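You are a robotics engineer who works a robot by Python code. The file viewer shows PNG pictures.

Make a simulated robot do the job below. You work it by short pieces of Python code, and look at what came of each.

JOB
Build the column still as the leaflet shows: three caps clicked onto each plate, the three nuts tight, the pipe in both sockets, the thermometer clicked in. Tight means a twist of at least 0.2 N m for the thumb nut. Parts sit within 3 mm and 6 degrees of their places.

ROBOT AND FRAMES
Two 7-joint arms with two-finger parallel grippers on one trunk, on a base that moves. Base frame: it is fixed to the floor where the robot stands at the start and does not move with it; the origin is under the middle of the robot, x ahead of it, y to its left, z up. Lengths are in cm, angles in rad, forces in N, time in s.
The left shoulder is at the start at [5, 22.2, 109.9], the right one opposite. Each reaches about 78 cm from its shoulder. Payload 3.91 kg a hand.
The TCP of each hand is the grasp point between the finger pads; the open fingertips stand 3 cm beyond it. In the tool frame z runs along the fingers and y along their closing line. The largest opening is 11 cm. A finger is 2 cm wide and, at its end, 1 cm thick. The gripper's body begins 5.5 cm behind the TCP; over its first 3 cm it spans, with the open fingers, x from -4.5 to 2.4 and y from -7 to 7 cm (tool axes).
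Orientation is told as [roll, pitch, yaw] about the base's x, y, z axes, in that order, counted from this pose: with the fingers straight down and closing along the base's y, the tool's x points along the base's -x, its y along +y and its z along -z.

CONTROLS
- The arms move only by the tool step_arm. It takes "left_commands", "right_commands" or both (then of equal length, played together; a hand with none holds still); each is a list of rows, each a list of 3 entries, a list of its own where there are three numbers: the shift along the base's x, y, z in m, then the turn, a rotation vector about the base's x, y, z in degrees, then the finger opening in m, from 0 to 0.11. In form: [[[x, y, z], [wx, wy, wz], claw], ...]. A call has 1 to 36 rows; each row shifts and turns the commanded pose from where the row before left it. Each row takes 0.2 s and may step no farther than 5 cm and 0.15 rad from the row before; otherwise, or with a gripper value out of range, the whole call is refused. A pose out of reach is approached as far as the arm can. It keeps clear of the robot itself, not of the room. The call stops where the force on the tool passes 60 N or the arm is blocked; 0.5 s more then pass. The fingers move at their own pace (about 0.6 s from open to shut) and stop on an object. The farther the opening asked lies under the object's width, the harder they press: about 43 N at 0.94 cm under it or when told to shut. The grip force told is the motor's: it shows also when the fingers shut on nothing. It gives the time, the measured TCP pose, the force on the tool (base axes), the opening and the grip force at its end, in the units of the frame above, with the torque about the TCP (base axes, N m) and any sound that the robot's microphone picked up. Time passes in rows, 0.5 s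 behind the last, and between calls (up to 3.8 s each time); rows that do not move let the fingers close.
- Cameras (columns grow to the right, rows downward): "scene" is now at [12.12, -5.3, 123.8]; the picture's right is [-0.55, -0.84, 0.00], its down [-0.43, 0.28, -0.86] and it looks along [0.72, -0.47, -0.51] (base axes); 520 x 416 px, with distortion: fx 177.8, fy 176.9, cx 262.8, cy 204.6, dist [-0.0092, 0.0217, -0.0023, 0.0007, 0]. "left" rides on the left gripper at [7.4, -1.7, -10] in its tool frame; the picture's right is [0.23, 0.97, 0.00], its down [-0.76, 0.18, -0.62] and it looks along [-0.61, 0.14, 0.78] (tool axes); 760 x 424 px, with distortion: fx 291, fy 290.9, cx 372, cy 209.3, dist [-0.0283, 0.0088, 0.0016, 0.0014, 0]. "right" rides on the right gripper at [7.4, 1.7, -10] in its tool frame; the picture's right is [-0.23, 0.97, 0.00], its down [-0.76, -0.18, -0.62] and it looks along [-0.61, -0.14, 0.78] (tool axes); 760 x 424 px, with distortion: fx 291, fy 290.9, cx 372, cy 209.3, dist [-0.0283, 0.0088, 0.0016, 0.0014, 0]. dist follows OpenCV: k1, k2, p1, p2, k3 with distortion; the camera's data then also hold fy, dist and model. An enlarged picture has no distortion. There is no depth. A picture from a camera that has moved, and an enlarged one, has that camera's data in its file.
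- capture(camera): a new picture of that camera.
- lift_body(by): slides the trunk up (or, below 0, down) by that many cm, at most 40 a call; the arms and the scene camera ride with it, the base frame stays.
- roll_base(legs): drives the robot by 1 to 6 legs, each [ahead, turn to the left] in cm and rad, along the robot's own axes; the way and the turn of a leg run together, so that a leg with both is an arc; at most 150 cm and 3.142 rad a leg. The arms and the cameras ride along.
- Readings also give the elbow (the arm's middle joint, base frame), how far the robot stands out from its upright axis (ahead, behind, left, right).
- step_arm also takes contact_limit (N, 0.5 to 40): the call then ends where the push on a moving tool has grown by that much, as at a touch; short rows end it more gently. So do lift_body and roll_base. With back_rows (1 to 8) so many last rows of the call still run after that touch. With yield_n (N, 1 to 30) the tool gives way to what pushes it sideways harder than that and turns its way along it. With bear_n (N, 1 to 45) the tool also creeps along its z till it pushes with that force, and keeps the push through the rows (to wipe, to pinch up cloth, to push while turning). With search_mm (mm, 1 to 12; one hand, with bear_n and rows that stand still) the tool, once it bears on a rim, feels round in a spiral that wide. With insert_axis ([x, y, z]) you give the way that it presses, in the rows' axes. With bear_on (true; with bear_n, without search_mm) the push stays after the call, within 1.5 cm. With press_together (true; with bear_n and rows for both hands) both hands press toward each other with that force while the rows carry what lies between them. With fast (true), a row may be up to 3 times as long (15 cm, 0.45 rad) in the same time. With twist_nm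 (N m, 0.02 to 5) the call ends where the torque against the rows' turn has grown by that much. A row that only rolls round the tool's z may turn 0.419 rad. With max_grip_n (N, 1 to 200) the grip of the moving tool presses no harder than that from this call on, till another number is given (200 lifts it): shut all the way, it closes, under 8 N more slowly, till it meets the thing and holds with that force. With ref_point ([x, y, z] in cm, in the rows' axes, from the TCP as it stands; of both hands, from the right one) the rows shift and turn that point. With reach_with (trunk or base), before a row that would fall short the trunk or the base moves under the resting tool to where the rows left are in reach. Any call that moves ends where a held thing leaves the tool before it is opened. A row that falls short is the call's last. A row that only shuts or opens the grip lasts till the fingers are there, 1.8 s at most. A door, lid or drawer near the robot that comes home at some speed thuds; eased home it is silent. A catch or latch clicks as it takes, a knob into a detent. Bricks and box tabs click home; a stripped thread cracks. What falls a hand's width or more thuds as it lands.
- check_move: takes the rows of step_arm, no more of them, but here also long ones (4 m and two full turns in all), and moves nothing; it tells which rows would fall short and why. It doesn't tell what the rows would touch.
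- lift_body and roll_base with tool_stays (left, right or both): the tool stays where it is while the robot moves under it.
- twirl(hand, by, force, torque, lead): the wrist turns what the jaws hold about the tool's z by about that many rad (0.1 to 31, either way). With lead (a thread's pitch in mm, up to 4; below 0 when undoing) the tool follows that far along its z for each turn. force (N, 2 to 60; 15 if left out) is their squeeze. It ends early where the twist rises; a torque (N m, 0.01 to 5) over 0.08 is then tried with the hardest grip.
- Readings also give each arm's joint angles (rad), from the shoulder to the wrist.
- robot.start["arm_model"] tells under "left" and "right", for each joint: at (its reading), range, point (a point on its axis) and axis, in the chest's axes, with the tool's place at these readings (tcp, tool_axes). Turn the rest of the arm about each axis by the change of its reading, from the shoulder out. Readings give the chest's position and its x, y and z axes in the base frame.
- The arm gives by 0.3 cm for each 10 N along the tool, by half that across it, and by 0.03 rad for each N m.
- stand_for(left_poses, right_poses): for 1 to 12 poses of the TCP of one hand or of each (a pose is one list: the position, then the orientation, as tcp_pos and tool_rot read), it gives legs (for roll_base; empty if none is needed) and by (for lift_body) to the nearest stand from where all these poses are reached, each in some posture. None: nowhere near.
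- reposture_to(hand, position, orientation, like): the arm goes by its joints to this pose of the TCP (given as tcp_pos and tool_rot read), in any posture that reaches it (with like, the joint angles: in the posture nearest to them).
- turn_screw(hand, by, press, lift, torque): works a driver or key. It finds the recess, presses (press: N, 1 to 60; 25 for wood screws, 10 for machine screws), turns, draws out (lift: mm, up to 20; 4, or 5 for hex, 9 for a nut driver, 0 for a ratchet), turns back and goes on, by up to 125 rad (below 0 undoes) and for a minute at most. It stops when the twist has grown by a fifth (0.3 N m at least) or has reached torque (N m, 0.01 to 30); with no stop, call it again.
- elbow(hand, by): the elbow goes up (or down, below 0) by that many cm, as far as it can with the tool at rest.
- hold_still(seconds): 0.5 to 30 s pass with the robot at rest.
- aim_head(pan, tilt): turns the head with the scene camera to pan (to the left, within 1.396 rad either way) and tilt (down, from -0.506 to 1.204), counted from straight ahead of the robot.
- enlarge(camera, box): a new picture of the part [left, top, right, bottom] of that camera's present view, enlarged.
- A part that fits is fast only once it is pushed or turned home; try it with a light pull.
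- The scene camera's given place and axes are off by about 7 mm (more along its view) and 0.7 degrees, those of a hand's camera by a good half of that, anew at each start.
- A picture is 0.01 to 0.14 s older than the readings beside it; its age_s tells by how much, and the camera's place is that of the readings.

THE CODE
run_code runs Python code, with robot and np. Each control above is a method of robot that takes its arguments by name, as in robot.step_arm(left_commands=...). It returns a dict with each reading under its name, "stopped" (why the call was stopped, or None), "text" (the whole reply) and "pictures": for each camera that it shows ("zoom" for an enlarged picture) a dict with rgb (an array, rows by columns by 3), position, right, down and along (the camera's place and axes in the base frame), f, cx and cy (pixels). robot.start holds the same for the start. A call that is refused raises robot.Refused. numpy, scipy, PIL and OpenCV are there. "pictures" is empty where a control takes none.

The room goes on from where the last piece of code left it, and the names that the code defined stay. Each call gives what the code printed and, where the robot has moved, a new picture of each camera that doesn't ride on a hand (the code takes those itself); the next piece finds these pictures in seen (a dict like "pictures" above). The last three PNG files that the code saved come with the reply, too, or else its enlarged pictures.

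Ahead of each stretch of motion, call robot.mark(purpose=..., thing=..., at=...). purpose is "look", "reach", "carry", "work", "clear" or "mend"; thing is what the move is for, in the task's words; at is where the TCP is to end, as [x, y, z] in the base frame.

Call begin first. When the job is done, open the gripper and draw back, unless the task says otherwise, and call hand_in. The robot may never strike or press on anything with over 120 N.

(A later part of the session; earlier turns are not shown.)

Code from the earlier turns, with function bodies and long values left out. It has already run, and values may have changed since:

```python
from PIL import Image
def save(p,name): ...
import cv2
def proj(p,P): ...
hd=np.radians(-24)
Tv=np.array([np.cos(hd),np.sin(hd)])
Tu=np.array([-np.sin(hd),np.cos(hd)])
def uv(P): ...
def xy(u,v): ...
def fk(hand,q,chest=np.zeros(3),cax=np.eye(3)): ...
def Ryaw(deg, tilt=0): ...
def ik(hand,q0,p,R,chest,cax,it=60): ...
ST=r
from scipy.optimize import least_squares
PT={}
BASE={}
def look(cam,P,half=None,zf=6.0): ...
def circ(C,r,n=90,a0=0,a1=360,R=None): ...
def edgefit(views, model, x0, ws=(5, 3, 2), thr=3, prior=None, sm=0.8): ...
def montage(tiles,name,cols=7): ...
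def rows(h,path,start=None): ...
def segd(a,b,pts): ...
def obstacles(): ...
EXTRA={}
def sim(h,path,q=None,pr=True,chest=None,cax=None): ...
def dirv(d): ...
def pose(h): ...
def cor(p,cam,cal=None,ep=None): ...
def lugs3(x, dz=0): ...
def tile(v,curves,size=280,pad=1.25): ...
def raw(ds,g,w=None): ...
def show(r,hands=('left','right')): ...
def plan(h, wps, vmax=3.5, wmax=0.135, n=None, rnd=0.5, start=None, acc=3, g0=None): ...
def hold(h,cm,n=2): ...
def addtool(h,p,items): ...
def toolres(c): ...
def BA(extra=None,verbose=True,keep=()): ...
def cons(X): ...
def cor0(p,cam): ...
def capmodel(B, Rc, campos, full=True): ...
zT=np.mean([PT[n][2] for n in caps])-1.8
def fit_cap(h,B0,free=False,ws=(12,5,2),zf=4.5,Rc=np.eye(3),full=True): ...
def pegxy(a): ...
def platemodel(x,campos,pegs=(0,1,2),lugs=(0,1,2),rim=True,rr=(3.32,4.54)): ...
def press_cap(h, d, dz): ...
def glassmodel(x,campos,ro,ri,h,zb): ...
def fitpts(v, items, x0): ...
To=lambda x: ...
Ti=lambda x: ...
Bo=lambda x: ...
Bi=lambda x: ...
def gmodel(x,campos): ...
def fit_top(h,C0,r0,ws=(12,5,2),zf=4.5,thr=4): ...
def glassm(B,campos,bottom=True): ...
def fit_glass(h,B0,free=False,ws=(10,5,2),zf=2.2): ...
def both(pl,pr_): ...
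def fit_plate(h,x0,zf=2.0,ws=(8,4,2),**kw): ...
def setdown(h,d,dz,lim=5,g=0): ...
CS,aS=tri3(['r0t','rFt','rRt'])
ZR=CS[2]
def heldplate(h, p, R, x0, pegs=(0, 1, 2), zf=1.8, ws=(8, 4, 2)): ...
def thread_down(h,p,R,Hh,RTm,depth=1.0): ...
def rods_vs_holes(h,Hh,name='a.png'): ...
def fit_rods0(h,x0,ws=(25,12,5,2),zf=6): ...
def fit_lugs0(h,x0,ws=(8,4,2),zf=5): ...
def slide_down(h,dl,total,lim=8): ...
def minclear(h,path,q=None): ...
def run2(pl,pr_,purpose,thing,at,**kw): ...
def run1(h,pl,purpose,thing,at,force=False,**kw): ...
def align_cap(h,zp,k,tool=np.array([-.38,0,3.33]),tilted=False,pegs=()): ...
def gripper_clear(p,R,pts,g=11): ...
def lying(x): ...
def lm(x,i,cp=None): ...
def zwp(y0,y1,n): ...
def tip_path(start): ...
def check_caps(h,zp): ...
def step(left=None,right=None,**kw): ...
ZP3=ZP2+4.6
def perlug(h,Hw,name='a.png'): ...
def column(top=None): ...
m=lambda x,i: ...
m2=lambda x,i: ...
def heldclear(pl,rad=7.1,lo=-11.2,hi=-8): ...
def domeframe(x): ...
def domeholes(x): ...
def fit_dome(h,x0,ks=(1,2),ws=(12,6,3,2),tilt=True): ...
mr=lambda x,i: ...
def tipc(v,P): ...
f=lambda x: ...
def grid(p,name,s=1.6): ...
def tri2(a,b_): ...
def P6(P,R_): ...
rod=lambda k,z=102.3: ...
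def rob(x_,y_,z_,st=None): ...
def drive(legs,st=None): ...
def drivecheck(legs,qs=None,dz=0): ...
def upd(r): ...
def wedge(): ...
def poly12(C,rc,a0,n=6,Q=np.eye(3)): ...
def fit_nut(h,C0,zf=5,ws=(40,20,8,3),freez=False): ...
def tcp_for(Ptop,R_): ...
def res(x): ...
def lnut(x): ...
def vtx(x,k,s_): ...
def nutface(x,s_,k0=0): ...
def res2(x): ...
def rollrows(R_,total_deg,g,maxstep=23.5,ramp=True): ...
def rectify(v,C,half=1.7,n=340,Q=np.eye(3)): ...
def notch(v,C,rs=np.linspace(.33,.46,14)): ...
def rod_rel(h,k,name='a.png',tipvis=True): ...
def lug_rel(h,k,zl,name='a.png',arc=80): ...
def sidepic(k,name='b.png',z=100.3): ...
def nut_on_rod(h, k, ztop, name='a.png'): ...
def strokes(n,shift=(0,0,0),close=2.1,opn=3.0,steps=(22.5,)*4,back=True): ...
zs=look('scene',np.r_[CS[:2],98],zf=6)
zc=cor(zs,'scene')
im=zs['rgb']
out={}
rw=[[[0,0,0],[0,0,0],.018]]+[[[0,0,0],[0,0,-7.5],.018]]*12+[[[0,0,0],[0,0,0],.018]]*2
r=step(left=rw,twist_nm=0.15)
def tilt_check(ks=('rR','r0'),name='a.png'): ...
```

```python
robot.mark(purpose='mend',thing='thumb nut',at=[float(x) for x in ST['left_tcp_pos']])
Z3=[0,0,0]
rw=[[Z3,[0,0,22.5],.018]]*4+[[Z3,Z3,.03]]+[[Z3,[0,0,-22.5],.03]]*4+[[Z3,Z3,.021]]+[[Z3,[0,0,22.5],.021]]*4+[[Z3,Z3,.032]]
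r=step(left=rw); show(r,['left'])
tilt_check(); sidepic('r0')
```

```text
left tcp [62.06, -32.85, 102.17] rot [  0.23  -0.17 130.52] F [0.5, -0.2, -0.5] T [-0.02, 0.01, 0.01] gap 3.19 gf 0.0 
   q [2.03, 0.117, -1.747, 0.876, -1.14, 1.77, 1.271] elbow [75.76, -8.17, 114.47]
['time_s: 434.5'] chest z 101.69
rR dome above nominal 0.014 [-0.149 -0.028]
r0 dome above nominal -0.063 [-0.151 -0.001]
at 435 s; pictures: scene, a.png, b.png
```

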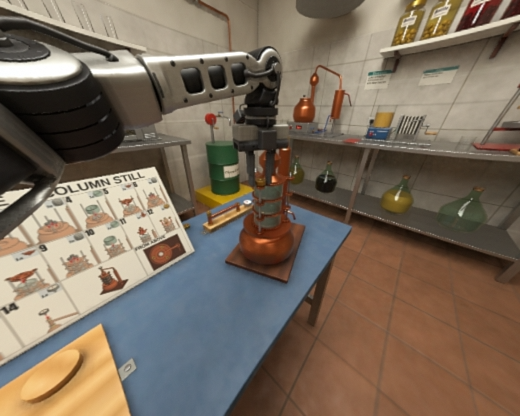

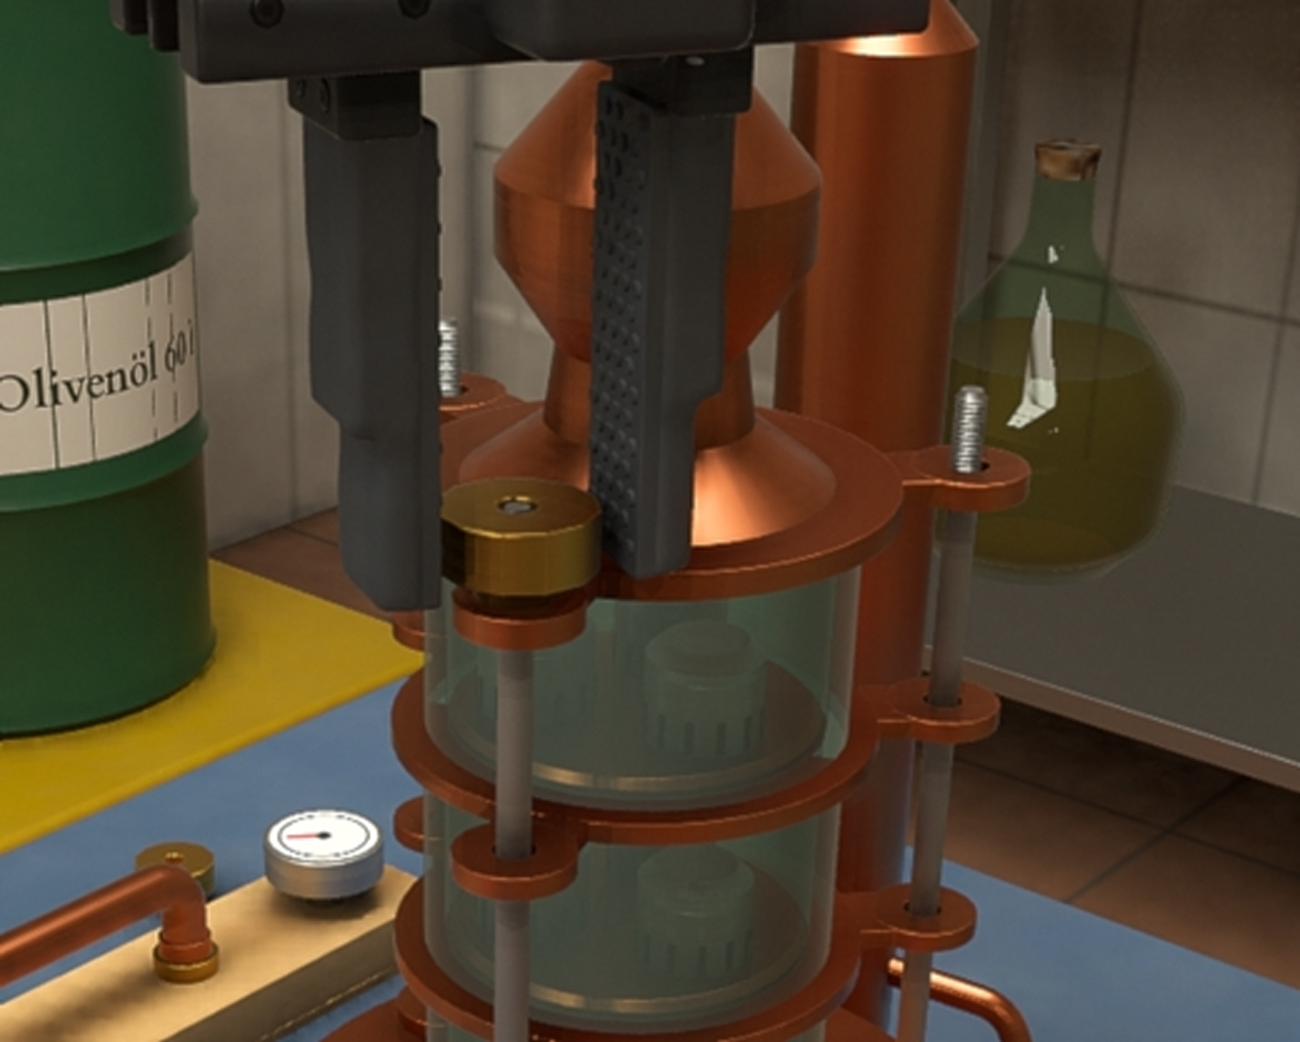

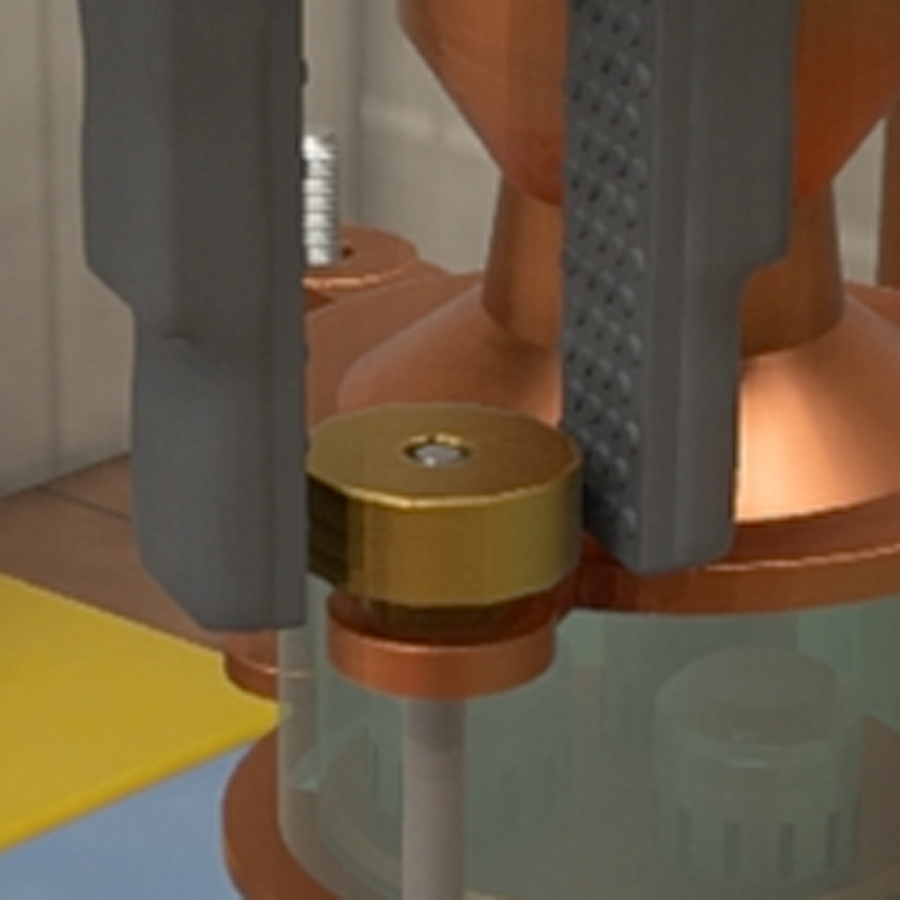

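```python
EXTRA['nut0']=(circ(np.r_[PT['r0t'][:2],100],1.3,12),0.0)
def staycheck(legs,h,P_,R_,q):
    O=obstacles(); tr=drive(legs); best={}; qs=[]; em=0
    for i,(x,y,hh) in enumerate(tr):
        ch=np.array([x,y,ST['chest position'][2]]); cax=[[np.cos(hh),np.sin(hh),0],[-np.sin(hh),np.cos(hh),0],[0,0,1]]
        q,e=ik(h,q,P_,R_,ch,cax); em=max(em,e); qs.append(q); t,Rt,P,A=fk(h,q,ch,cax)
        for k,(pts,r0) in O.items():
            for kk,v_ in dict(sh=np.linalg.norm(pts-P[1],axis=1).min()-8,upper=segd(P[1],P[3],pts)-5.5,fore=segd(P[3],P[5],pts)-4.5).items():
                if v_-r0<best.get((k,kk),(99,))[0]: best[(k,kk)]=(round(float(v_-r0),1),i)
    qs=np.array(qs); print('ikerr',round(em,3),'qmin',qs.min(0),'qmax',qs.max(0),'elbow',uv(P[3]).round(1),P[3][2].round(1),{k:v_ for k,v_ in best.items() if v_[0]<8}); return q,ch,cax
p,R=pose('left'); print(uv(PT['leafBR']),uv(PT['leafTR']),uv(PT['nut1']))
for legs in ([[0,-.85],[26,0],[18,1.02]],[[0,-.75],[30,0],[14,.92]]):
  for pk,yw in (((58,29,93),110),((54,31,93),100)):
    P_=np.r_[xy(*pk[:2]),pk[2]]
    pl=plan('left',[(p+[0,0,2.2],R,3.4,1.2),(p+np.r_[7*Tu+2*Tv,1.5],Ryaw(126),3.6,3),(P_,Ryaw(yw),3.8,3)],g0=3.2); q=sim('left',pl,pr=False)
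    q,ch,cax=staycheck(legs,'left',P_,Ryaw(yw),q)
  drivecheck(legs,{'left':q})
```

```text
[51.842 34.561] [52.059 51.392] [46.69  49.389]
ikerr 0.829 qmin [ 1.605  0.994 -1.838  1.659 -1.522  1.667 -0.047] qmax [ 2.192  2.546 -1.012  2.087 -1.329  1.987  0.946] elbow [78.3 11. ] 102.1 {}
ikerr 0.551 qmin [ 1.594  0.863 -1.836  1.438 -1.561  1.66  -0.161] qmax [ 2.18   2.546 -1.11   1.995 -1.336  1.987  0.705] elbow [75.9 14.9] 102.3 {}
end [ 39.5 -21.7] -44.9 hip v max 1.0 leg dist [42.  40.4] n 38 {('left', 'leaf', 'fing'): (4.8, 0), ('left', 'cond', 'fore'): (0.3, 26), ('left', 'cond', 'wrist'): (-2.6, 26), ('left', 'cond', 'cam'): (-1.8, 28), ('left', 'cond', 'body'): (-2.0, 26), ('left', 'cond', 'fing'): (-2.0, 26), ('left', 'cond', 'ring'): (-1.7, 26), ('left', 'cond', 'bump'): (0.2, 26), ('left', 'rods', 'upper'): (-1.9, 24), ('left', 'rods', 'fore'): (0.8, 24), ('left', 'rods', 'wrist'): (2.2, 18), ('left', 'rods', 'cam'): (2.6, 13), ('left', 'rods', 'body'): (-0.3, 12), ('left', 'rods', 'fing'): (-0.3, 12), ('left', 'rods', 'ring'): (2.7, 30), ('left', 'rods', 'bump'): (-0.2, 29), ('left', 'pot', 'fing'): (5.5, 31), ('left', 'dome', 'upper'): (-1.5, 24), ('left', 'dome', 'fore'): (-3.3, 24), ('left', 'dome', 'wrist'): (-4.1, 15), ('left', 'dome', 'cam'): (-1.7, 12), ('left', 'dome', 'body'): (0.0, 11), ('left', 'dome', 'fing'): (0.0, 12), ('left', 'dome', 'ring'): (0.0, 12), ('left', 'dome', 'bump'): (0.0, 13), ('left', 'nut0', 'upper'): (-2.5, 24), ('left', 'nut0', 'fore'): (2.7, 24), ('left', 'nut0', 'wrist'): (2.5, 12), ('left', 'nut0', 'cam'): (4.0, 10), ('left', 'nut0', 'body'): (0.0, 11), ('left', 'nut0', 'fing'): (1.5, 12), ('left', 'nut0', 'ring'): (3.3, 13), ('left', 'nut0', 'bump'): (1.0, 12)}
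ikerr 0.849 qmin [ 1.602  0.99  -1.838  1.656 -1.476  1.666 -0.061] qmax [ 2.185  2.546 -0.991  2.141 -1.328  1.987  0.946] elbow [78.3 11.1] 102.1 {('dome', 'upper'): (7.9, 25), ('nut0', 'sh'): (7.8, 30), ('nut0', 'upper'): (7.6, 25)}
ikerr 0.577 qmin [ 1.589  0.859 -1.836  1.435 -1.535  1.659 -0.167] qmax [ 2.172  2.546 -1.099  2.06  -1.336  1.987  0.705] elbow [76.1 15.2] 102.3 {('dome', 'upper'): (7.9, 25), ('nut0', 'sh'): (7.8, 30), ('nut0', 'upper'): (7.6, 25)}
end [ 38.8 -20.1] -44.9 hip v max -0.5 leg dist [40.5 40.4] n 38 {('left', 'cond', 'fore'): (-1.0, 25), ('left', 'cond', 'wrist'): (-4.7, 26), ('left', 'cond', 'cam'): (-1.3, 20), ('left', 'cond', 'body'): (-2.0, 23), ('left', 'cond', 'fing'): (-2.0, 24), ('left', 'cond', 'ring'): (-2.0, 24), ('left', 'cond', 'bump'): (-1.1, 26), ('left', 'rods', 'upper'): (-1.4, 25), ('left', 'rods', 'fore'): (1.2, 25), ('left', 'rods', 'wrist'): (1.8, 17), ('left', 'rods', 'cam'): (1.6, 13), ('left', 'rods', 'body'): (-0.3, 16), ('left', 'rods', 'fing'): (-0.1, 17), ('left', 'rods', 'ring'): (2.7, 18), ('left', 'rods', 'bump'): (-0.3, 19), ('left', 'pot', 'fing'): (5.5, 30), ('left', 'dome', 'upper'): (-1.1, 25), ('left', 'dome', 'fore'): (-0.5, 25), ('left', 'dome', 'wrist'): (-2.4, 17), ('left', 'dome', 'cam'): (-1.0, 13), ('left', 'dome', 'body'): (0.0, 13), ('left', 'dome', 'fing'): (0.0, 15), ('left', 'dome', 'ring'): (0.0, 15), ('left', 'dome', 'bump'): (0.0, 16), ('left', 'nut0', 'upper'): (-2.1, 25), ('left', 'nut0', 'fore'): (5.3, 25), ('left', 'nut0', 'wrist'): (3.8, 14), ('left', 'nut0', 'cam'): (4.5, 10), ('left', 'nut0', 'body'): (0.0, 13), ('left', 'nut0', 'fing'): (1.8, 14), ('left', 'nut0', 'ring'): (3.7, 14), ('left', 'nut0', 'bump'): (3.5, 14)}
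at 435 s; pictures: none, as the robot has not moved
```

```python
legs=[[-7,0],[0,-0.72],[36.5,0.1],[12.5,0.79]]
for tk,yw in ((rob(7,56,90),135),(rob(6,57,92),150)):
    print(uv(tk))
    wps=[(p+[0,0,2.2],R,3.4,1.2),(p+np.r_[8*Tu+2*Tv,.5],Ryaw(131),3.6,3),(np.r_[xy(72,27),92],Ryaw((131+yw)/2),3.8,4),(tk,Ryaw(yw),3.8,4)]
    pl=plan('left',wps,g0=3.2); q=sim('left',pl); print(robot.check_move(left_commands=rows('left',pl))['text'][:200])
    drivecheck(legs,{'left':q})
```

```text
[108.013  29.315]
left rows 24 ikerr 0.0024 qend [ 1.796  2.435 -1.338  2.013 -1.568  1.987  0.145] elbow [85.166 42.47  97.357] 
  qmin [ 1.796  0.113 -1.851  0.861 -1.568  1.697  0.145] qmax [ 2.214  2.435 -1.338  2.249 -1.114  1.987  1.463] 
  close: {('rods', 'fing'): (0.4, 3), ('dome', 'body'): (0.9, 0), ('dome', 'fing'): (0.5, 0), ('dome', 'bump'): (3.9, 0), ('nut0', 'fing'): (0.3, 0)}
every row is in reach
end [ 39.4 -21.8] -44.9 hip v max -5.0 leg dist [41.9 38.5] n 43 {('left', 'leaf', 'fing'): (5.1, 9), ('left', 'rods', 'body'): (4.4, 32), ('left', 'pot', 'fing'): (4.6, 32), ('left', 'dome', 'body'): (3.6, 32)}
[109.407  29.553]
left rows 24 ikerr 0.0029 qend [ 1.713  2.435 -1.258  1.953 -1.52   1.987  0.361] elbow [85.073 42.791 99.262] 
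  qmin [ 1.713  0.114 -1.864  0.862 -1.52   1.693  0.361] qmax [ 2.225  2.435 -1.258  2.238 -1.114  1.987  1.512] 
  close: {('rods', 'fing'): (0.3, 3), ('dome', 'body'): (0.9, 0), ('dome', 'fing'): (0.5, 0), ('dome', 'bump'): (3.9, 0), ('nut0', 'fing'): (0.3, 0)}
every row is in reach
end [ 39.4 -21.8] -44.9 hip v max -5.0 leg dist [41.9 38.5] n 43 {('left', 'leaf', 'fing'): (5.8, 10), ('left', 'dome', 'body'): (5.3, 32)}
at 435 s; pictures: scene
```

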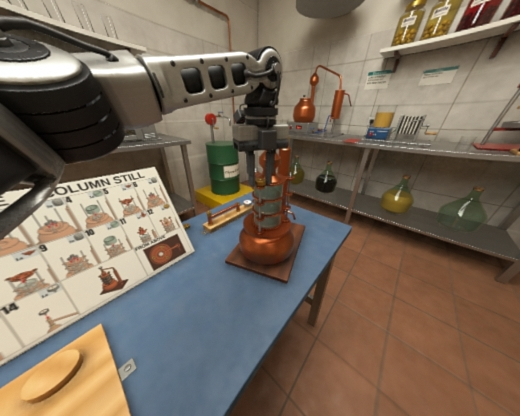

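```python
tk,yw=rob(6,57,92),150
wps=[(p+[0,0,3.2],R,3.4,1.4),(p+np.r_[8*Tu+2*Tv,1.5],Ryaw(131),3.6,3),(np.r_[xy(72,27),93],Ryaw(140),3.8,4.2),(tk,Ryaw(yw),3.8,4.2)]
pl=plan('left',wps,g0=3.2)
r=run1('left',pl,'clear','thumb nut',tk,force=True)
drivecheck(legs)
```

```text
left 24 {('rods', 'fing'): (1.2, 4), ('dome', 'body'): (0.9, 0), ('dome', 'fing'): (0.5, 0), ('nut0', 'fing'): (0.3, 0)} q [ 1.713  2.435 -1.258  1.953 -1.52   1.987  0.361] elbow [85.073 42.791 99.262]
every row is in reach
left tcp [103.39, 23.52, 91.96] rot [ -0.34  -0.06 149.83] F [-0.1, -0.8, 0.2] T [-0.01, 0.03, 0.01] gap 3.8 gf 0.0 
   q [1.445, 2.489, -1.239, 1.95, -1.386, 1.772, 0.339] elbow [83.55, 43.64, 105.03]
['time_s: 439.8'] chest z 101.59
end [ 39.4 -21.8] -44.9 hip v max -5.0 leg dist [41.9 38.5] n 43 {('left', 'leaf', 'fing'): (5.7, 10), ('left', 'dome', 'body'): (5.1, 32)}
at 440 s; pictures: scene
```

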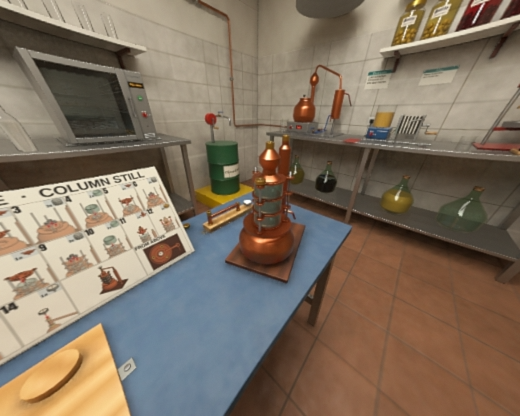

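```python
zA=look('scene',np.r_[xy(31,43),76],zf=6); KEEP={'rackA':cor(zA,'scene')}
grid(zA,'a.png',s=2.4)
robot.mark(purpose='reach',thing='thumb nut',at=[float(x) for x in np.r_[PT['nut1'][:2],75.2]])
r=upd(robot.roll_base(legs=legs)); show(r); print(r['robot x, y, heading'],uv(r['robot x, y, heading']),np.degrees(r['robot x, y, heading'][2]-hd),r['stands out'])
```

```text
left tcp [83.24, -4.25, 92.09] rot [ -0.23   0.   160.03] F [-0.2, 0.6, 0.2] T [0.01, 0.02, -0.01] gap 3.8 gf 0.0 
   q [1.445, 2.491, -1.239, 1.948, -1.384, 1.768, 0.339] elbow [60.23, 11.64, 104.93]
right tcp [-0.85, -58.13, 94.88] rot [ -0.06  -0.23 120.61] F [-0.2, 0.3, 0.4] T [-0.04, 0.0, 0.0] gap 4.04 gf 0.1 
   q [1.862, 1.73, -1.346, 2.192, -1.29, 2.016, 0.367] elbow [-19.82, -40.6, 101.11]
['time_s: 446.8'] chest z 101.53
[27.62, -19.29, -1.189] [ 39.344 -22.071] -44.12468184105488 [35.7, 29.3, 66.4, 58.0]
at 447 s; pictures: scene, a.png
```

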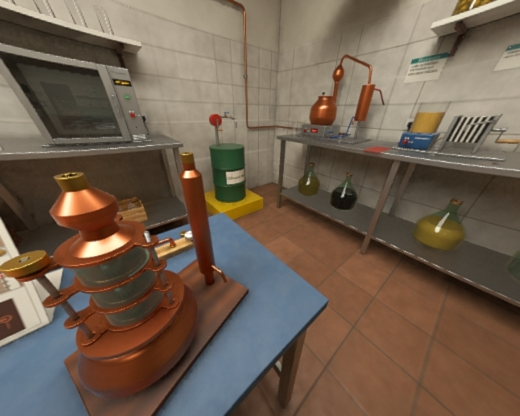

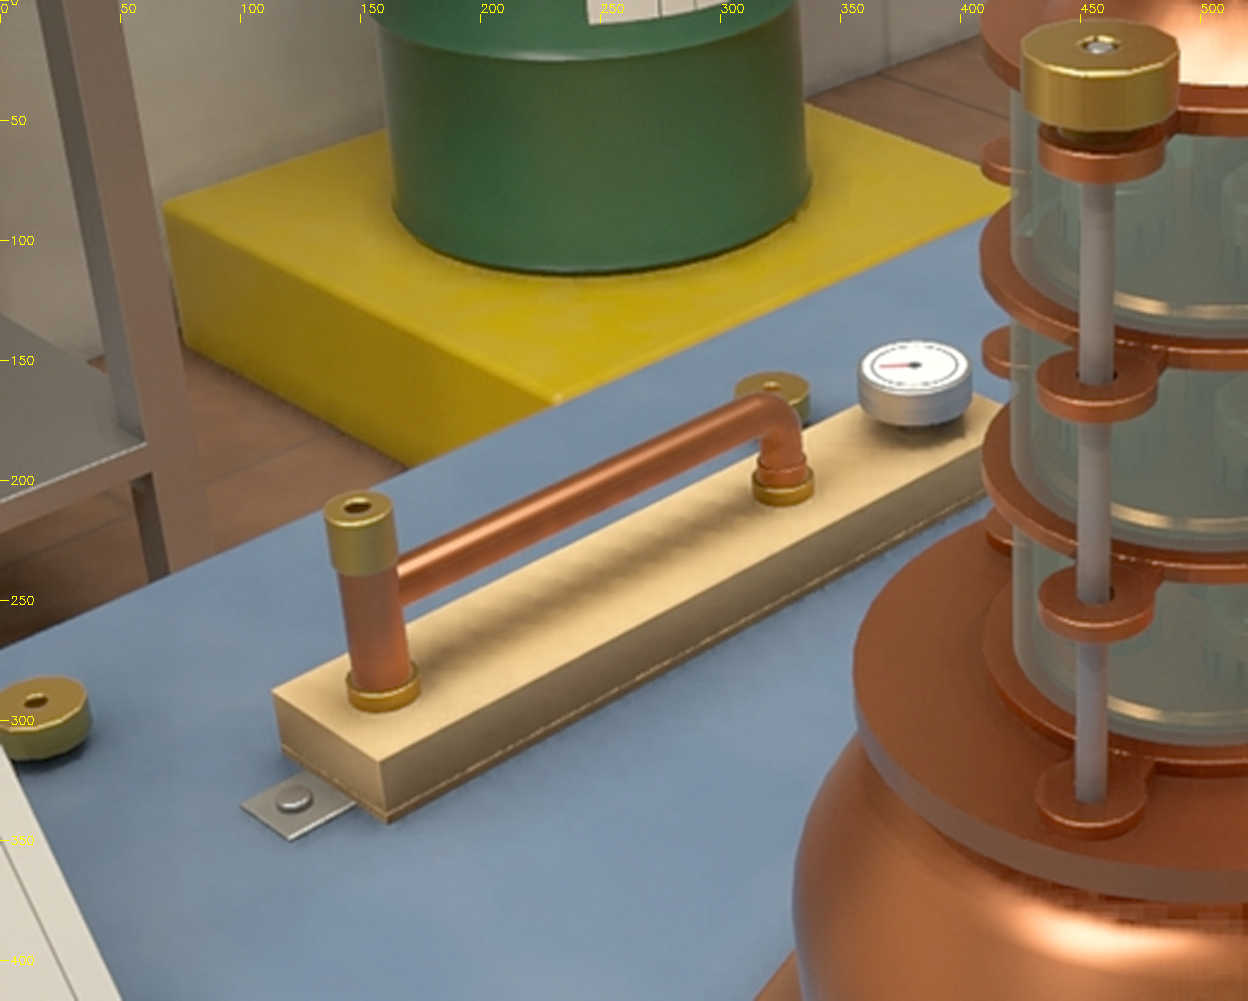

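```python
r=upd(robot.aim_head(pan=0.72,tilt=0.62))
p,R=pose('left'); print(uv(p),p[2])
n1=np.r_[PT['nut1'][:2],zT+1.47]
EXTRA.pop('wedge',None)
hv=np.r_[xy(45.0,47.5),80.5]
wps=[(np.r_[xy(54,26),92],Ryaw(115),3.8,3.8),(np.r_[xy(46,33),89],Ryaw(85,3),3.8,3.5),(np.r_[xy(44.8,42),84.5],Ryaw(70,5),3.8,3),(hv,Ryaw(66,6),3.8,2.5)]
pl=plan('left',wps); q=sim('left',pl); print(robot.check_move(left_commands=rows('left',pl))['text'][:200])
def elbows(h,P_,R_,ch=None,cax=None):
    ch=np.array(ST['chest position']) if ch is None else ch; cax=ST['chest axes'] if cax is None else cax
    t,Rt,Pj,A=fk(h,ST[h+'_joint angles'],ch,cax); S=Pj[1]; L1=np.linalg.norm(Pj[3]-Pj[1]); L2=np.linalg.norm(Pj[5]-Pj[3]); W=P_-R_[:,2]*19
    D=np.linalg.norm(W-S); e=(W-S)/D; a_=(L1**2-L2**2+D*D)/(2*D); rr=np.sqrt(max(L1**2-a_**2,0)); up=np.array([0,0,1.])-e*e[2]; up/=np.linalg.norm(up); sd=np.cross(up,e)*(1 if h=='left' else -1)
    return S,W,{ps:S+a_*e+rr*(np.cos(np.radians(ps))*up+np.sin(np.radians(ps))*sd) for ps in (0,20,40,60,80,100)}
O=obstacles()
for tl in (0,3,6):
    Rn=Ryaw(66,-tl); gp=np.r_[n1[:2],zT+1]-Rn[:,2]*2.2
    S,W,E=elbows('left',gp,Rn); print(tl,uv(S).round(1),uv(W).round(1),[(ps,round(e_[2]),round(segd(e_,W,O['leaf'][0]),1),round(segd(S,e_,O['dome'][0]),1)) for ps,e_ in E.items()])
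save(look('scene',n1,zf=4),'a.png')
```

```text
[75.868 22.51 ] 92.00153081582134
left rows 19 ikerr 0.0001 qend [ 1.242  1.253 -1.181  1.197 -1.612  1.537 -0.876] elbow [ 79.81  -15.645  98.677] 
  qmin [ 1.242  1.253 -1.238  1.197 -1.612  1.537 -0.876] qmax [ 1.445  2.485 -1.073  2.183 -1.316  1.777  0.363] 
  close: {('leaf', 'fore'): (1.6, 18), ('leaf', 'wrist'): (0.9, 18), ('leaf', 'body'): (3.1, 13), ('leaf', 'ring'): (1.8, 18), ('leaf', 'bump'): (1.2, 17), ('pipe', 'fing'): (2.3, 15)}
every row is in reach
0 [51.6 -2.9] [46.7 49.4] [(0, 110, np.float64(5.3), np.float64(11.1)), (20, 110, np.float64(5.1), np.float64(12.7)), (40, 107, np.float64(4.8), np.float64(13.8)), (60, 104, np.float64(4.6), np.float64(14.5)), (80, 100, np.float64(4.3), np.float64(14.8)), (100, 96, np.float64(4.2), np.float64(14.8))]
3 [51.6 -2.9] [45.6 49.4] [(0, 110, np.float64(6.4), np.float64(10.9)), (20, 109, np.float64(6.2), np.float64(12.3)), (40, 107, np.float64(5.8), np.float64(13.4)), (60, 104, np.float64(5.5), np.float64(14.2)), (80, 100, np.float64(5.2), np.float64(14.5)), (100, 96, np.float64(5.0), np.float64(14.5))]
6 [51.6 -2.9] [44.5 49.4] [(0, 110, np.float64(7.5), np.float64(10.5)), (20, 109, np.float64(7.2), np.float64(12.0)), (40, 107, np.float64(6.8), np.float64(13.1)), (60, 104, np.float64(6.4), np.float64(13.8)), (80, 100, np.float64(6.0), np.float64(14.1)), (100, 96, np.float64(5.8), np.float64(14.1))]
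at 448 s; pictures: scene, a.png
```

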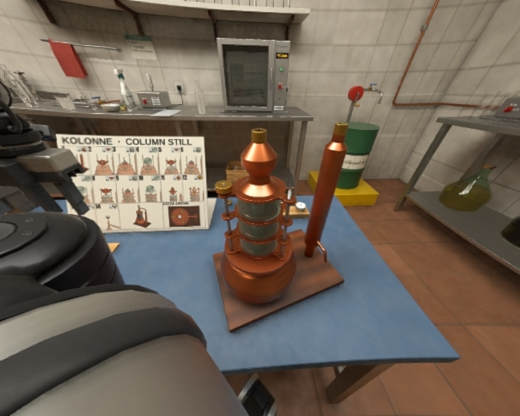

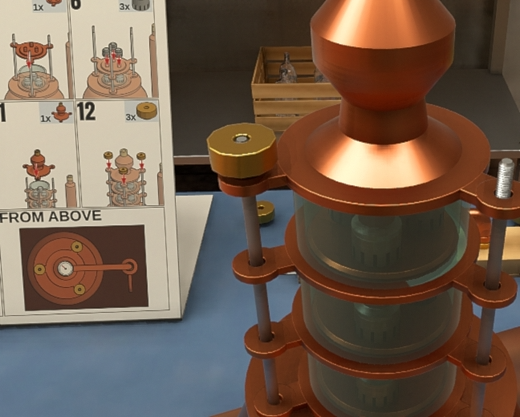

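```python
hv=np.r_[xy(45.3,48.0),80.3]
wps=[(np.r_[xy(54,26),92],Ryaw(115),3.8,3.8),(np.r_[xy(46.5,33),89],Ryaw(85,-3),3.8,3.5),(np.r_[xy(45.3,42),84.5],Ryaw(70,-6),3.8,3),(hv,Ryaw(66,-6),3.8,2.5)]
pl=plan('left',wps); q=sim('left',pl)
r=run1('left',pl,'reach','thumb nut',np.r_[n1[:2],75.2])
v=cor0(BASE['left'],'left'); save(BASE['left'],'b.png')
xn,e,tn=fit_nut('left',n1); print(xn,e,uv(xn))
Ct=np.r_[xn[:2],n1[2]]
Image.fromarray(np.hstack([tile(tn[0],tn[1],500,pad=1.8),rectify(tn[0],Ct,.6,n=500)])).save('a.png')
save(look('scene',np.r_[xy(48,48),92],zf=5),'c.png')
```

```text
left rows 20 ikerr 0.0001 qend [ 1.264  1.147 -1.174  1.13  -1.812  1.691 -0.85 ] elbow [ 79.612 -18.75   98.065] 
  qmin [ 1.263  1.147 -1.238  1.13  -1.812  1.691 -0.85 ] qmax [ 1.445  2.486 -1.065  2.183 -1.316  1.831  0.362] 
  close: {('leaf', 'fore'): (3.9, 19), ('leaf', 'wrist'): (3.4, 19), ('leaf', 'body'): (3.8, 14), ('leaf', 'ring'): (3.9, 17), ('leaf', 'bump'): (2.5, 16), ('pipe', 'fing'): (3.3, 16)}
left 20 {('leaf', 'bump'): (2.5, 16)} q [ 1.264  1.147 -1.174  1.13  -1.812  1.691 -0.85 ] elbow [ 79.612 -18.75   98.065]
every row is in reach
left tcp [94.24, -42.65, 80.36] rot [ 0.17 -6.07 66.18] F [0.5, -1.2, -0.1] T [0.04, 0.02, 0.03] gap 3.8 gf 0.0 
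   q [1.216, 1.121, -1.093, 1.108, -1.854, 1.714, -0.859] elbow [79.61, -19.08, 97.29]
['time_s: 452.7'] chest z 101.83
[ 95.884 -41.736  -7.235   1.321   0.377] 0.3 [46.604 49.421]
at 453 s; pictures: scene, b.png, a.png, c.png
```

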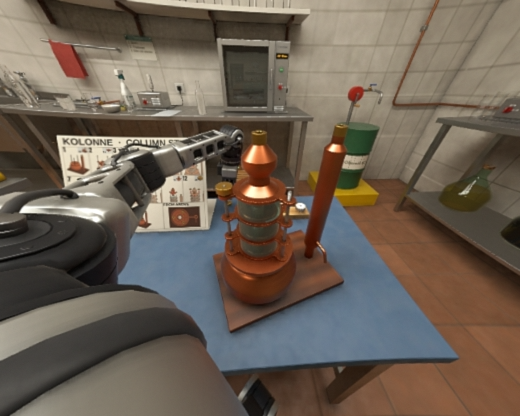

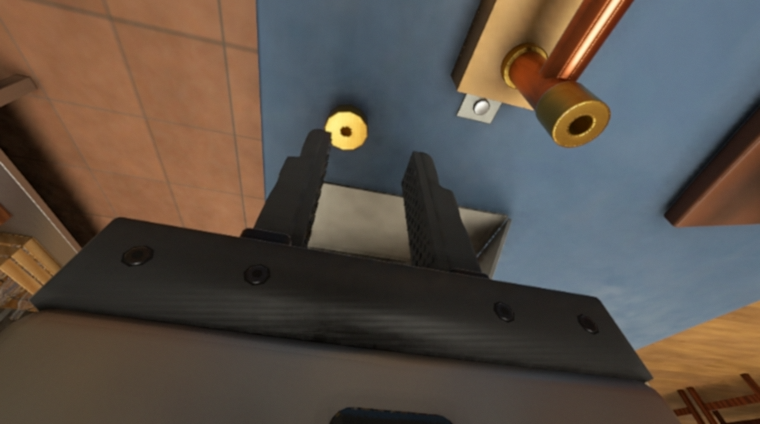

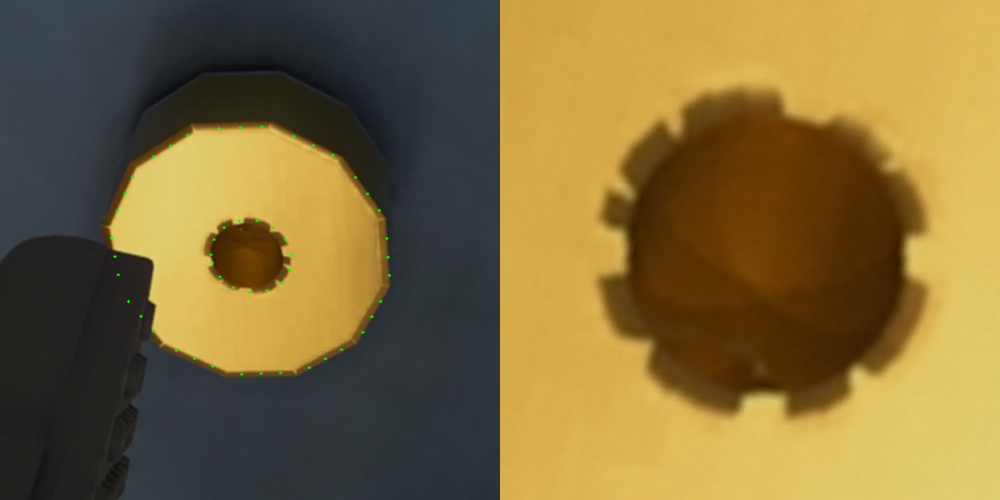

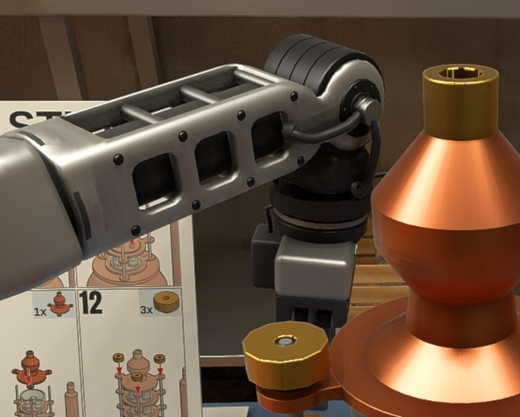

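```python
def forebox(h,q,pts):
    t,Rt,Pj,A=fk(h,q,np.array(ST['chest position']),ST['chest axes']); W=Pj[5]; e=(Pj[3]-W); L=np.linalg.norm(e); e/=L; a_=A[5]; n_=np.cross(e,a_)
    X=(pts-W)@np.stack([e,a_,n_],1)
    box=np.linalg.norm(np.maximum(np.maximum(np.array([2,-3.6,-3.4])-X,X-np.array([L,3.6,3.4])),0),axis=1).min()
    cyl=np.hypot(np.maximum(np.hypot(X[:,0],X[:,2])-3.4,0),np.maximum(np.abs(X[:,1])-4.0,0)).min()
    return round(box,1),round(cyl,1)
edgeR=np.array([PT['leafBR']*(1-s_)+PT['leafTR']*s_ for s_ in np.linspace(0,1,120)]); lp=np.vstack([obstacles()['leaf'][0],edgeR])
p,R=pose('left')
for tl in (5,7,9):
    Rn=Ryaw(45.5,-tl); gp=np.r_[xn[:2],zT+.97]-Rn[:,2]*2.22
    pl=plan('left',[(gp-Rn[:,2]*2.0,Rn,3.6,1.8),(gp,Rn,3.4,1.0)]); q=np.array(ST['left_joint angles']); o=[]
    for P_,R_,g in pl:
        q,e=ik('left',q,P_,R_,np.array(ST['chest position']),ST['chest axes']); o.append(forebox('left',q,lp))
    print(tl,np.array(o).min(0))
```

```text
5 [0.7 1.7]
7 [1.2 2.4]
9 [1.7 3. ]
at 453 s; pictures: none, as the robot has not moved
```

```python
Rn=Ryaw(45.5,-8); gp=np.r_[xn[:2],zT+1.02]-Rn[:,2]*2.22
pl=plan('left',[(gp-Rn[:,2]*2.0,Rn,3.6,1.8),(gp,Rn,3.4,1.0)]); q=sim('left',pl)
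robot.mark(purpose='reach',thing='thumb nut',at=[float(x) for x in gp])
r=step(left=rows('left',pl),contact_limit=5); show(r,['left'])
p,R=pose('left'); xn2,e,tn=fit_nut('left',np.r_[xn[:2],n1[2]],zf=4,ws=(20,8,3)); print(p,xn2,e,(np.r_[xn2[:2],zT+1.0]-p)@R, forebox('left',r['left_joint angles'],lp))
montage([tile(tn[0],tn[1],500,pad=1.8)],'a.png',cols=1); save(look('scene',np.r_[xy(48,48),92],zf=5),'c.png')
```

```text
left rows 8 ikerr 0.0001 qend [ 1.131  1.117 -1.143  1.07  -1.881  1.552 -1.231] elbow [ 79.313 -18.986  96.331] 
  qmin [ 1.131  1.117 -1.143  1.07  -1.883  1.552 -1.231] qmax [ 1.213  1.126 -1.095  1.11  -1.854  1.707 -0.882] 
  close: {('leaf', 'fore'): (1.8, 7), ('leaf', 'wrist'): (3.1, 3), ('leaf', 'body'): (2.3, 4), ('leaf', 'bump'): (2.9, 1)}
left tcp [95.67, -41.95, 75.15] rot [-0.11 -8.08 45.38] F [0.0, 0.7, 0.7] T [0.0, 0.0, -0.02] gap 3.42 gf 0.1 
   q [1.126, 1.117, -1.14, 1.075, -1.885, 1.548, -1.23] elbow [79.24, -18.95, 96.03]
['time_s: 455.5'] chest z 101.83
[ 95.607 -41.793  75.164] [ 95.865 -41.66   22.182   1.293   0.344] 0.17 [ 0.026 -0.08   2.125] (np.float64(1.5), np.float64(2.8))
at 456 s; pictures: scene, a.png, c.png
```

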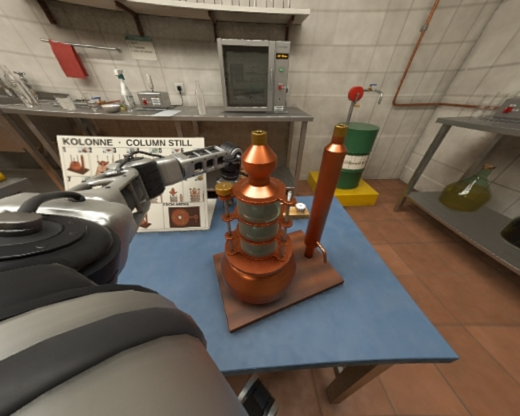

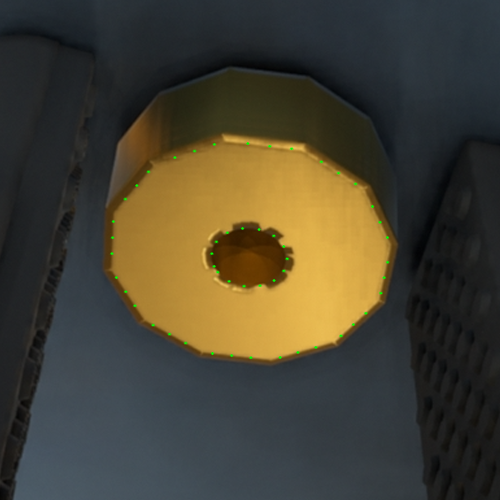

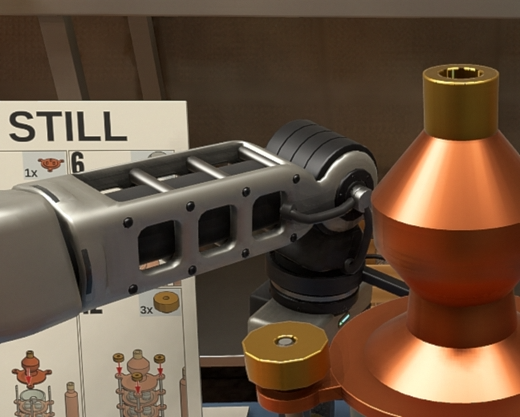

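```python
d=R@np.array([0,-.07,0])
r=step(left=raw([d],3.2)+raw([(0,0,0)],0),max_grip_n=200); show(r,['left'])
p,R=pose('left'); xn3,e,tn=fit_nut('left',np.r_[xn2[:2],n1[2]],zf=4,ws=(20,8,3)); nutT=(np.r_[xn3[:2],n1[2]]-p)@R; nutAx=np.array([0,0,1.])@R; print(nutT,nutAx,e)
montage([tile(tn[0],tn[1],500,pad=1.8)],'a.png',cols=1)
Rr=Ryaw(0,-8); hv=tcp_for(np.r_[PT['rFt'][:2],ZR+3.0+1.47],Rr); print(hv,uv(hv))
wps=[(p+np.r_[-1.2*Tu-.5*Tv,3],R,0,1.6),(np.r_[xy(44,43),86],Ryaw(40,-8),0,3.2),(np.r_[xy(39.5,34),101],Ryaw(18,-8),0,3.8),(hv+np.r_[1*Tu+4*Tv,.5],Ryaw(3,-8),0,3.2),(hv,Rr,0,1.8)]
pl=plan('left',wps,g0=0); q=sim('left',pl); print(robot.check_move(left_commands=rows('left',pl))['text'][:300])
for z_,yw in ((103.6,0),(102.1,10.6),(102.1,-79.4)):
    q=sim('left',[(np.r_[PT['rFt'][:2],z_],Ryaw(yw),.03)],q=q)
```

```text
left tcp [95.65, -41.95, 75.22] rot [-0.11 -8.08 45.26] F [0.3, -0.3, 0.1] T [-0.04, -0.01, 0.0] gap 2.41 gf 42.7 
   q [1.127, 1.119, -1.14, 1.077, -1.885, 1.55, -1.23] elbow [79.45, -18.8, 96.32]
['time_s: 456.3'] chest z 101.83
[-0.041 -0.002  1.683] [-0.141 -0.003 -0.99 ] 0.33
[ 66.282 -42.093 106.46 ] [34.238 22.523]
left rows 19 ikerr 0.0081 qend [ 2.432  0.985 -1.805  1.885 -1.091  1.96  -1.05 ] elbow [ 76.703 -18.395 115.23 ] 
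  qmin [ 1.129  0.985 -1.849  1.087 -1.887  1.554 -1.226] qmax [ 2.432  1.25  -1.043  1.885 -1.091  1.987 -1.05 ] 
  close: {('leaf', 'fore'): (1.9, 0), ('leaf', 'wrist'): (3.1, 0), ('leaf', 'body'): (2.3, 0), ('leaf', 'bump'): (3.1, 4), ('rods', 'fing'): (2.8, 17), ('pipe', 'fing'): (3.5, 5), ('dome', 'body'): (3.6, 18), ('dome', 'fing'): (1.7, 18)}
every row is in reach
left rows 1 ikerr 0.0 qend [ 2.368  1.069 -1.815  1.904 -1.057  1.878 -1.08 ] elbow [ 77.81  -17.326 112.956] 
  qmin [ 2.368  1.069 -1.815  1.904 -1.057  1.878 -1.08 ] qmax [ 2.368  1.069 -1.815  1.904 -1.057  1.878 -1.08 ] 
  close: {('rods', 'fing'): (1.2, 0), ('dome', 'body'): (1.8, 0), ('dome', 'fing'): (1.1, 0)}
left rows 1 ikerr 0.0 qend [ 2.364  1.086 -1.85   1.939 -1.075  1.839 -0.895] elbow [ 77.987 -17.012 112.542] 
  qmin [ 2.364  1.086 -1.85   1.939 -1.075  1.839 -0.895] qmax [ 2.364  1.086 -1.85   1.939 -1.075  1.839 -0.895] 
  close: {('rods', 'fing'): (1.2, 0), ('dome', 'body'): (0.8, 0), ('dome', 'fing'): (0.3, 0), ('dome', 'bump'): (3.6, 0)}
left rows 1 ikerr 0.0 qend [ 2.233  1.098 -1.689  1.939 -1.108  1.896 -2.435] elbow [ 78.471 -17.794 111.061] 
  qmin [ 2.233  1.098 -1.689  1.939 -1.108  1.896 -2.435] qmax [ 2.233  1.098 -1.689  1.939 -1.108  1.896 -2.435] 
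  close: {('rods', 'fing'): (1.2, 0), ('dome', 'cam'): (3.9, 0), ('dome', 'body'): (0.8, 0), ('dome', 'fing'): (0.3, 0), ('dome', 'bump'): (3.6, 0)}
at 456 s; pictures: scene, a.png
```

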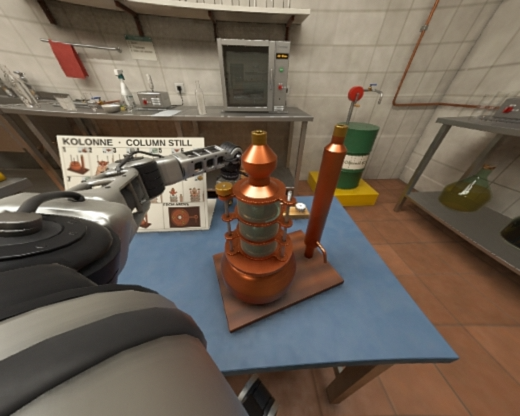

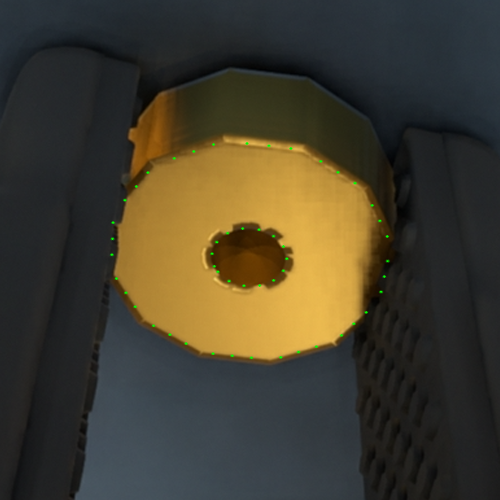

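```python
r=run1('left',pl,'carry','thumb nut',tcp_for(np.r_[PT['rFt'][:2],98.8+1.85],Rr),force=True)
save(BASE['left'],'b.png')
def rod_rel(h,k,name='a.png'):
    p,R=pose(h); P0=np.r_[PT[k+'t'][:2],ZR]; ang=np.degrees(np.arctan2(*(np.array(CS[:2])-P0[:2])[::-1]))
    geo=lambda x:(np.array(x[:3]),np.array(x[:3])+[0,0,-1.53],np.array(x[:3])+6*dirv(x[3])+[0,0,7.65])
    x0=np.r_[P0,ang]; g0=geo(x0)
    V=[cor0(look(h,g0[1]+[0,0,1],zf=6),h),cor0(look(h,g0[2],zf=3.5),h)]
    xs,e,n=edgefit([V[1]],lambda x,i:[circ([x[0],x[1],g0[2][2]],1.08,80)],g0[2][:2],ws=(30,15,6),thr=6); x0[:2]+=xs-g0[2][:2]
    def mm(x,i):
        t,l,s=geo(x)
        if i==0:
            cd=np.arctan2(*(V[0]['position']-t)[[1,0]]); a_=cd+np.radians(np.linspace(-100,100,50))
            return [circ(t,.2,40),l+1.07*np.c_[np.cos(a_),np.sin(a_),0*a_]]
        return [circ(s,1.07,80)]
    x,e,n=edgefit(V,mm,x0,ws=(20,10,5,3),thr=5,prior=[9,9,.3,1])
    Cn=p+R@nutT; vn=cor0(look(h,Cn,zf=5),h)
    mn=lambda x,i:[circ([x[0],x[1],Cn[2]],.335,40)]
    xn,e2,n=edgefit([vn],mn,Cn[:2],ws=(10,5,3),thr=4)
    montage([tile(V[0],mm(x,0),400,pad=1.6),tile(V[1],mm(x,1),400),tile(vn,mn(xn,0),400,pad=4.5)],name,cols=3)
    Cn=np.r_[xn,Cn[2]]; print('rod',x.round(3),e,'nut',Cn.round(3),e2,'nutT',((Cn-p)@R).round(3),'axis',(R@nutAx).round(3))
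    return x[:3]-(Cn-R@nutAx*1.5)
dl=rod_rel('left','rF'); print('delta',dl)
```

```text
left 19 {('leaf', 'fore'): (1.9, 0), ('leaf', 'body'): (2.3, 0), ('rods', 'fing'): (2.8, 17), ('dome', 'fing'): (1.7, 18)} q [ 2.432  0.985 -1.805  1.885 -1.091  1.96  -1.05 ] elbow [ 76.703 -18.395 115.23 ]
every row is in reach
left tcp [66.3, -42.23, 106.4] rot [-0.11 -7.85  0.34] F [0.6, 0.2, -0.1] T [0.02, -0.04, -0.01] gap 2.41 gf 42.9 
   q [2.494, 0.972, -1.88, 1.873, -1.07, 1.932, -1.068] elbow [76.2, -17.76, 115.94]
['time_s: 460.4'] chest z 101.53
rod [ 66.337 -42.103 100.544 145.981] 0.8 nut [ 66.59  -42.104 104.785] 0.37 nutT [-0.046 -0.009  1.684] axis [ 0.005 -0.001  1.   ]
delta [-0.245  0.    -2.74 ]
at 460 s; pictures: scene, b.png, a.png
```

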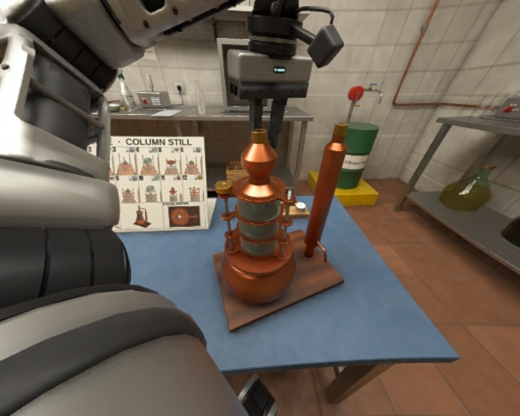

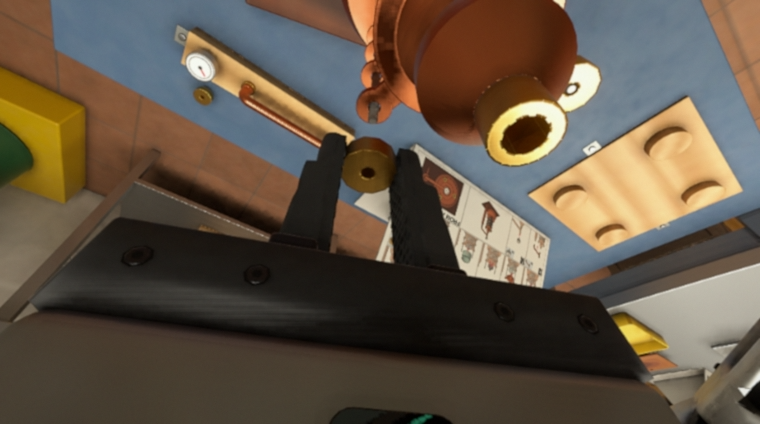

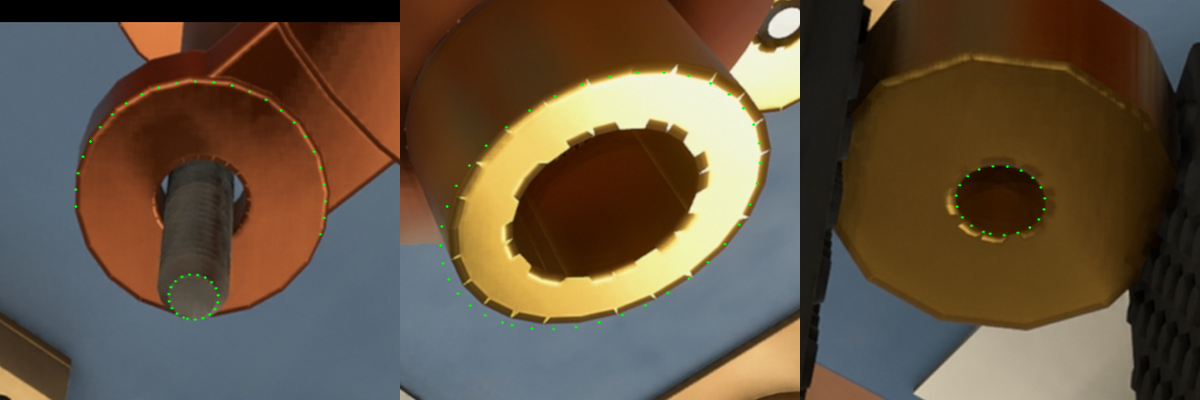

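```python
def two_tips(h,ks,name='a.png',z0=ZR):
    idx={'r0':0,'rR':1,'rF':2}; TT=[]
    for k in ks:
        c_,r_,e_,t_=fit_top(h,np.r_[PT[k+'t'][:2],z0],.197,ws=(22,12,6,3),zf=6,thr=5); TT.append((c_,t_)); print(k,c_,round(r_,3),e_)
    V=[t[1][0] for t in TT]
    f=lambda x:np.concatenate([proj(V[i],lugs3(x)[idx[k]])[0]-proj(V[i],TT[i][0])[0] for i,k in enumerate(ks)]+[[(x[2]-z0)*.5]])
    x=least_squares(f,np.r_[CS[:2],z0,85.6]).x
    montage([tile(V[i],[circ(lugs3(x)[idx[k]],.2,40)],400,pad=3) for i,k in enumerate(ks)],name,cols=len(ks))
    return x,{k:lugs3(x)[idx[k]] for k in ks}
x,tp=two_tips('left',('rF','r0')); print(x,tp)
p,R=pose('left'); nutT=np.array([-0.046,-0.009,1.684]); Cn=p+R@nutT; print(tp['rF']-(Cn-R@nutAx*1.5))
```

```text
rF [ 66.463 -42.085 100.329] 0.203 0.41
r0 [ 62.032 -32.688 100.329] 0.299 0.59
[ 61.536 -38.664 100.325  85.25 ] {'rF': array([ 66.466, -42.084, 100.325]), 'r0': array([ 62.033, -32.685, 100.325])}
[-0.116  0.018 -2.96 ]
at 460 s; pictures: a.png
```

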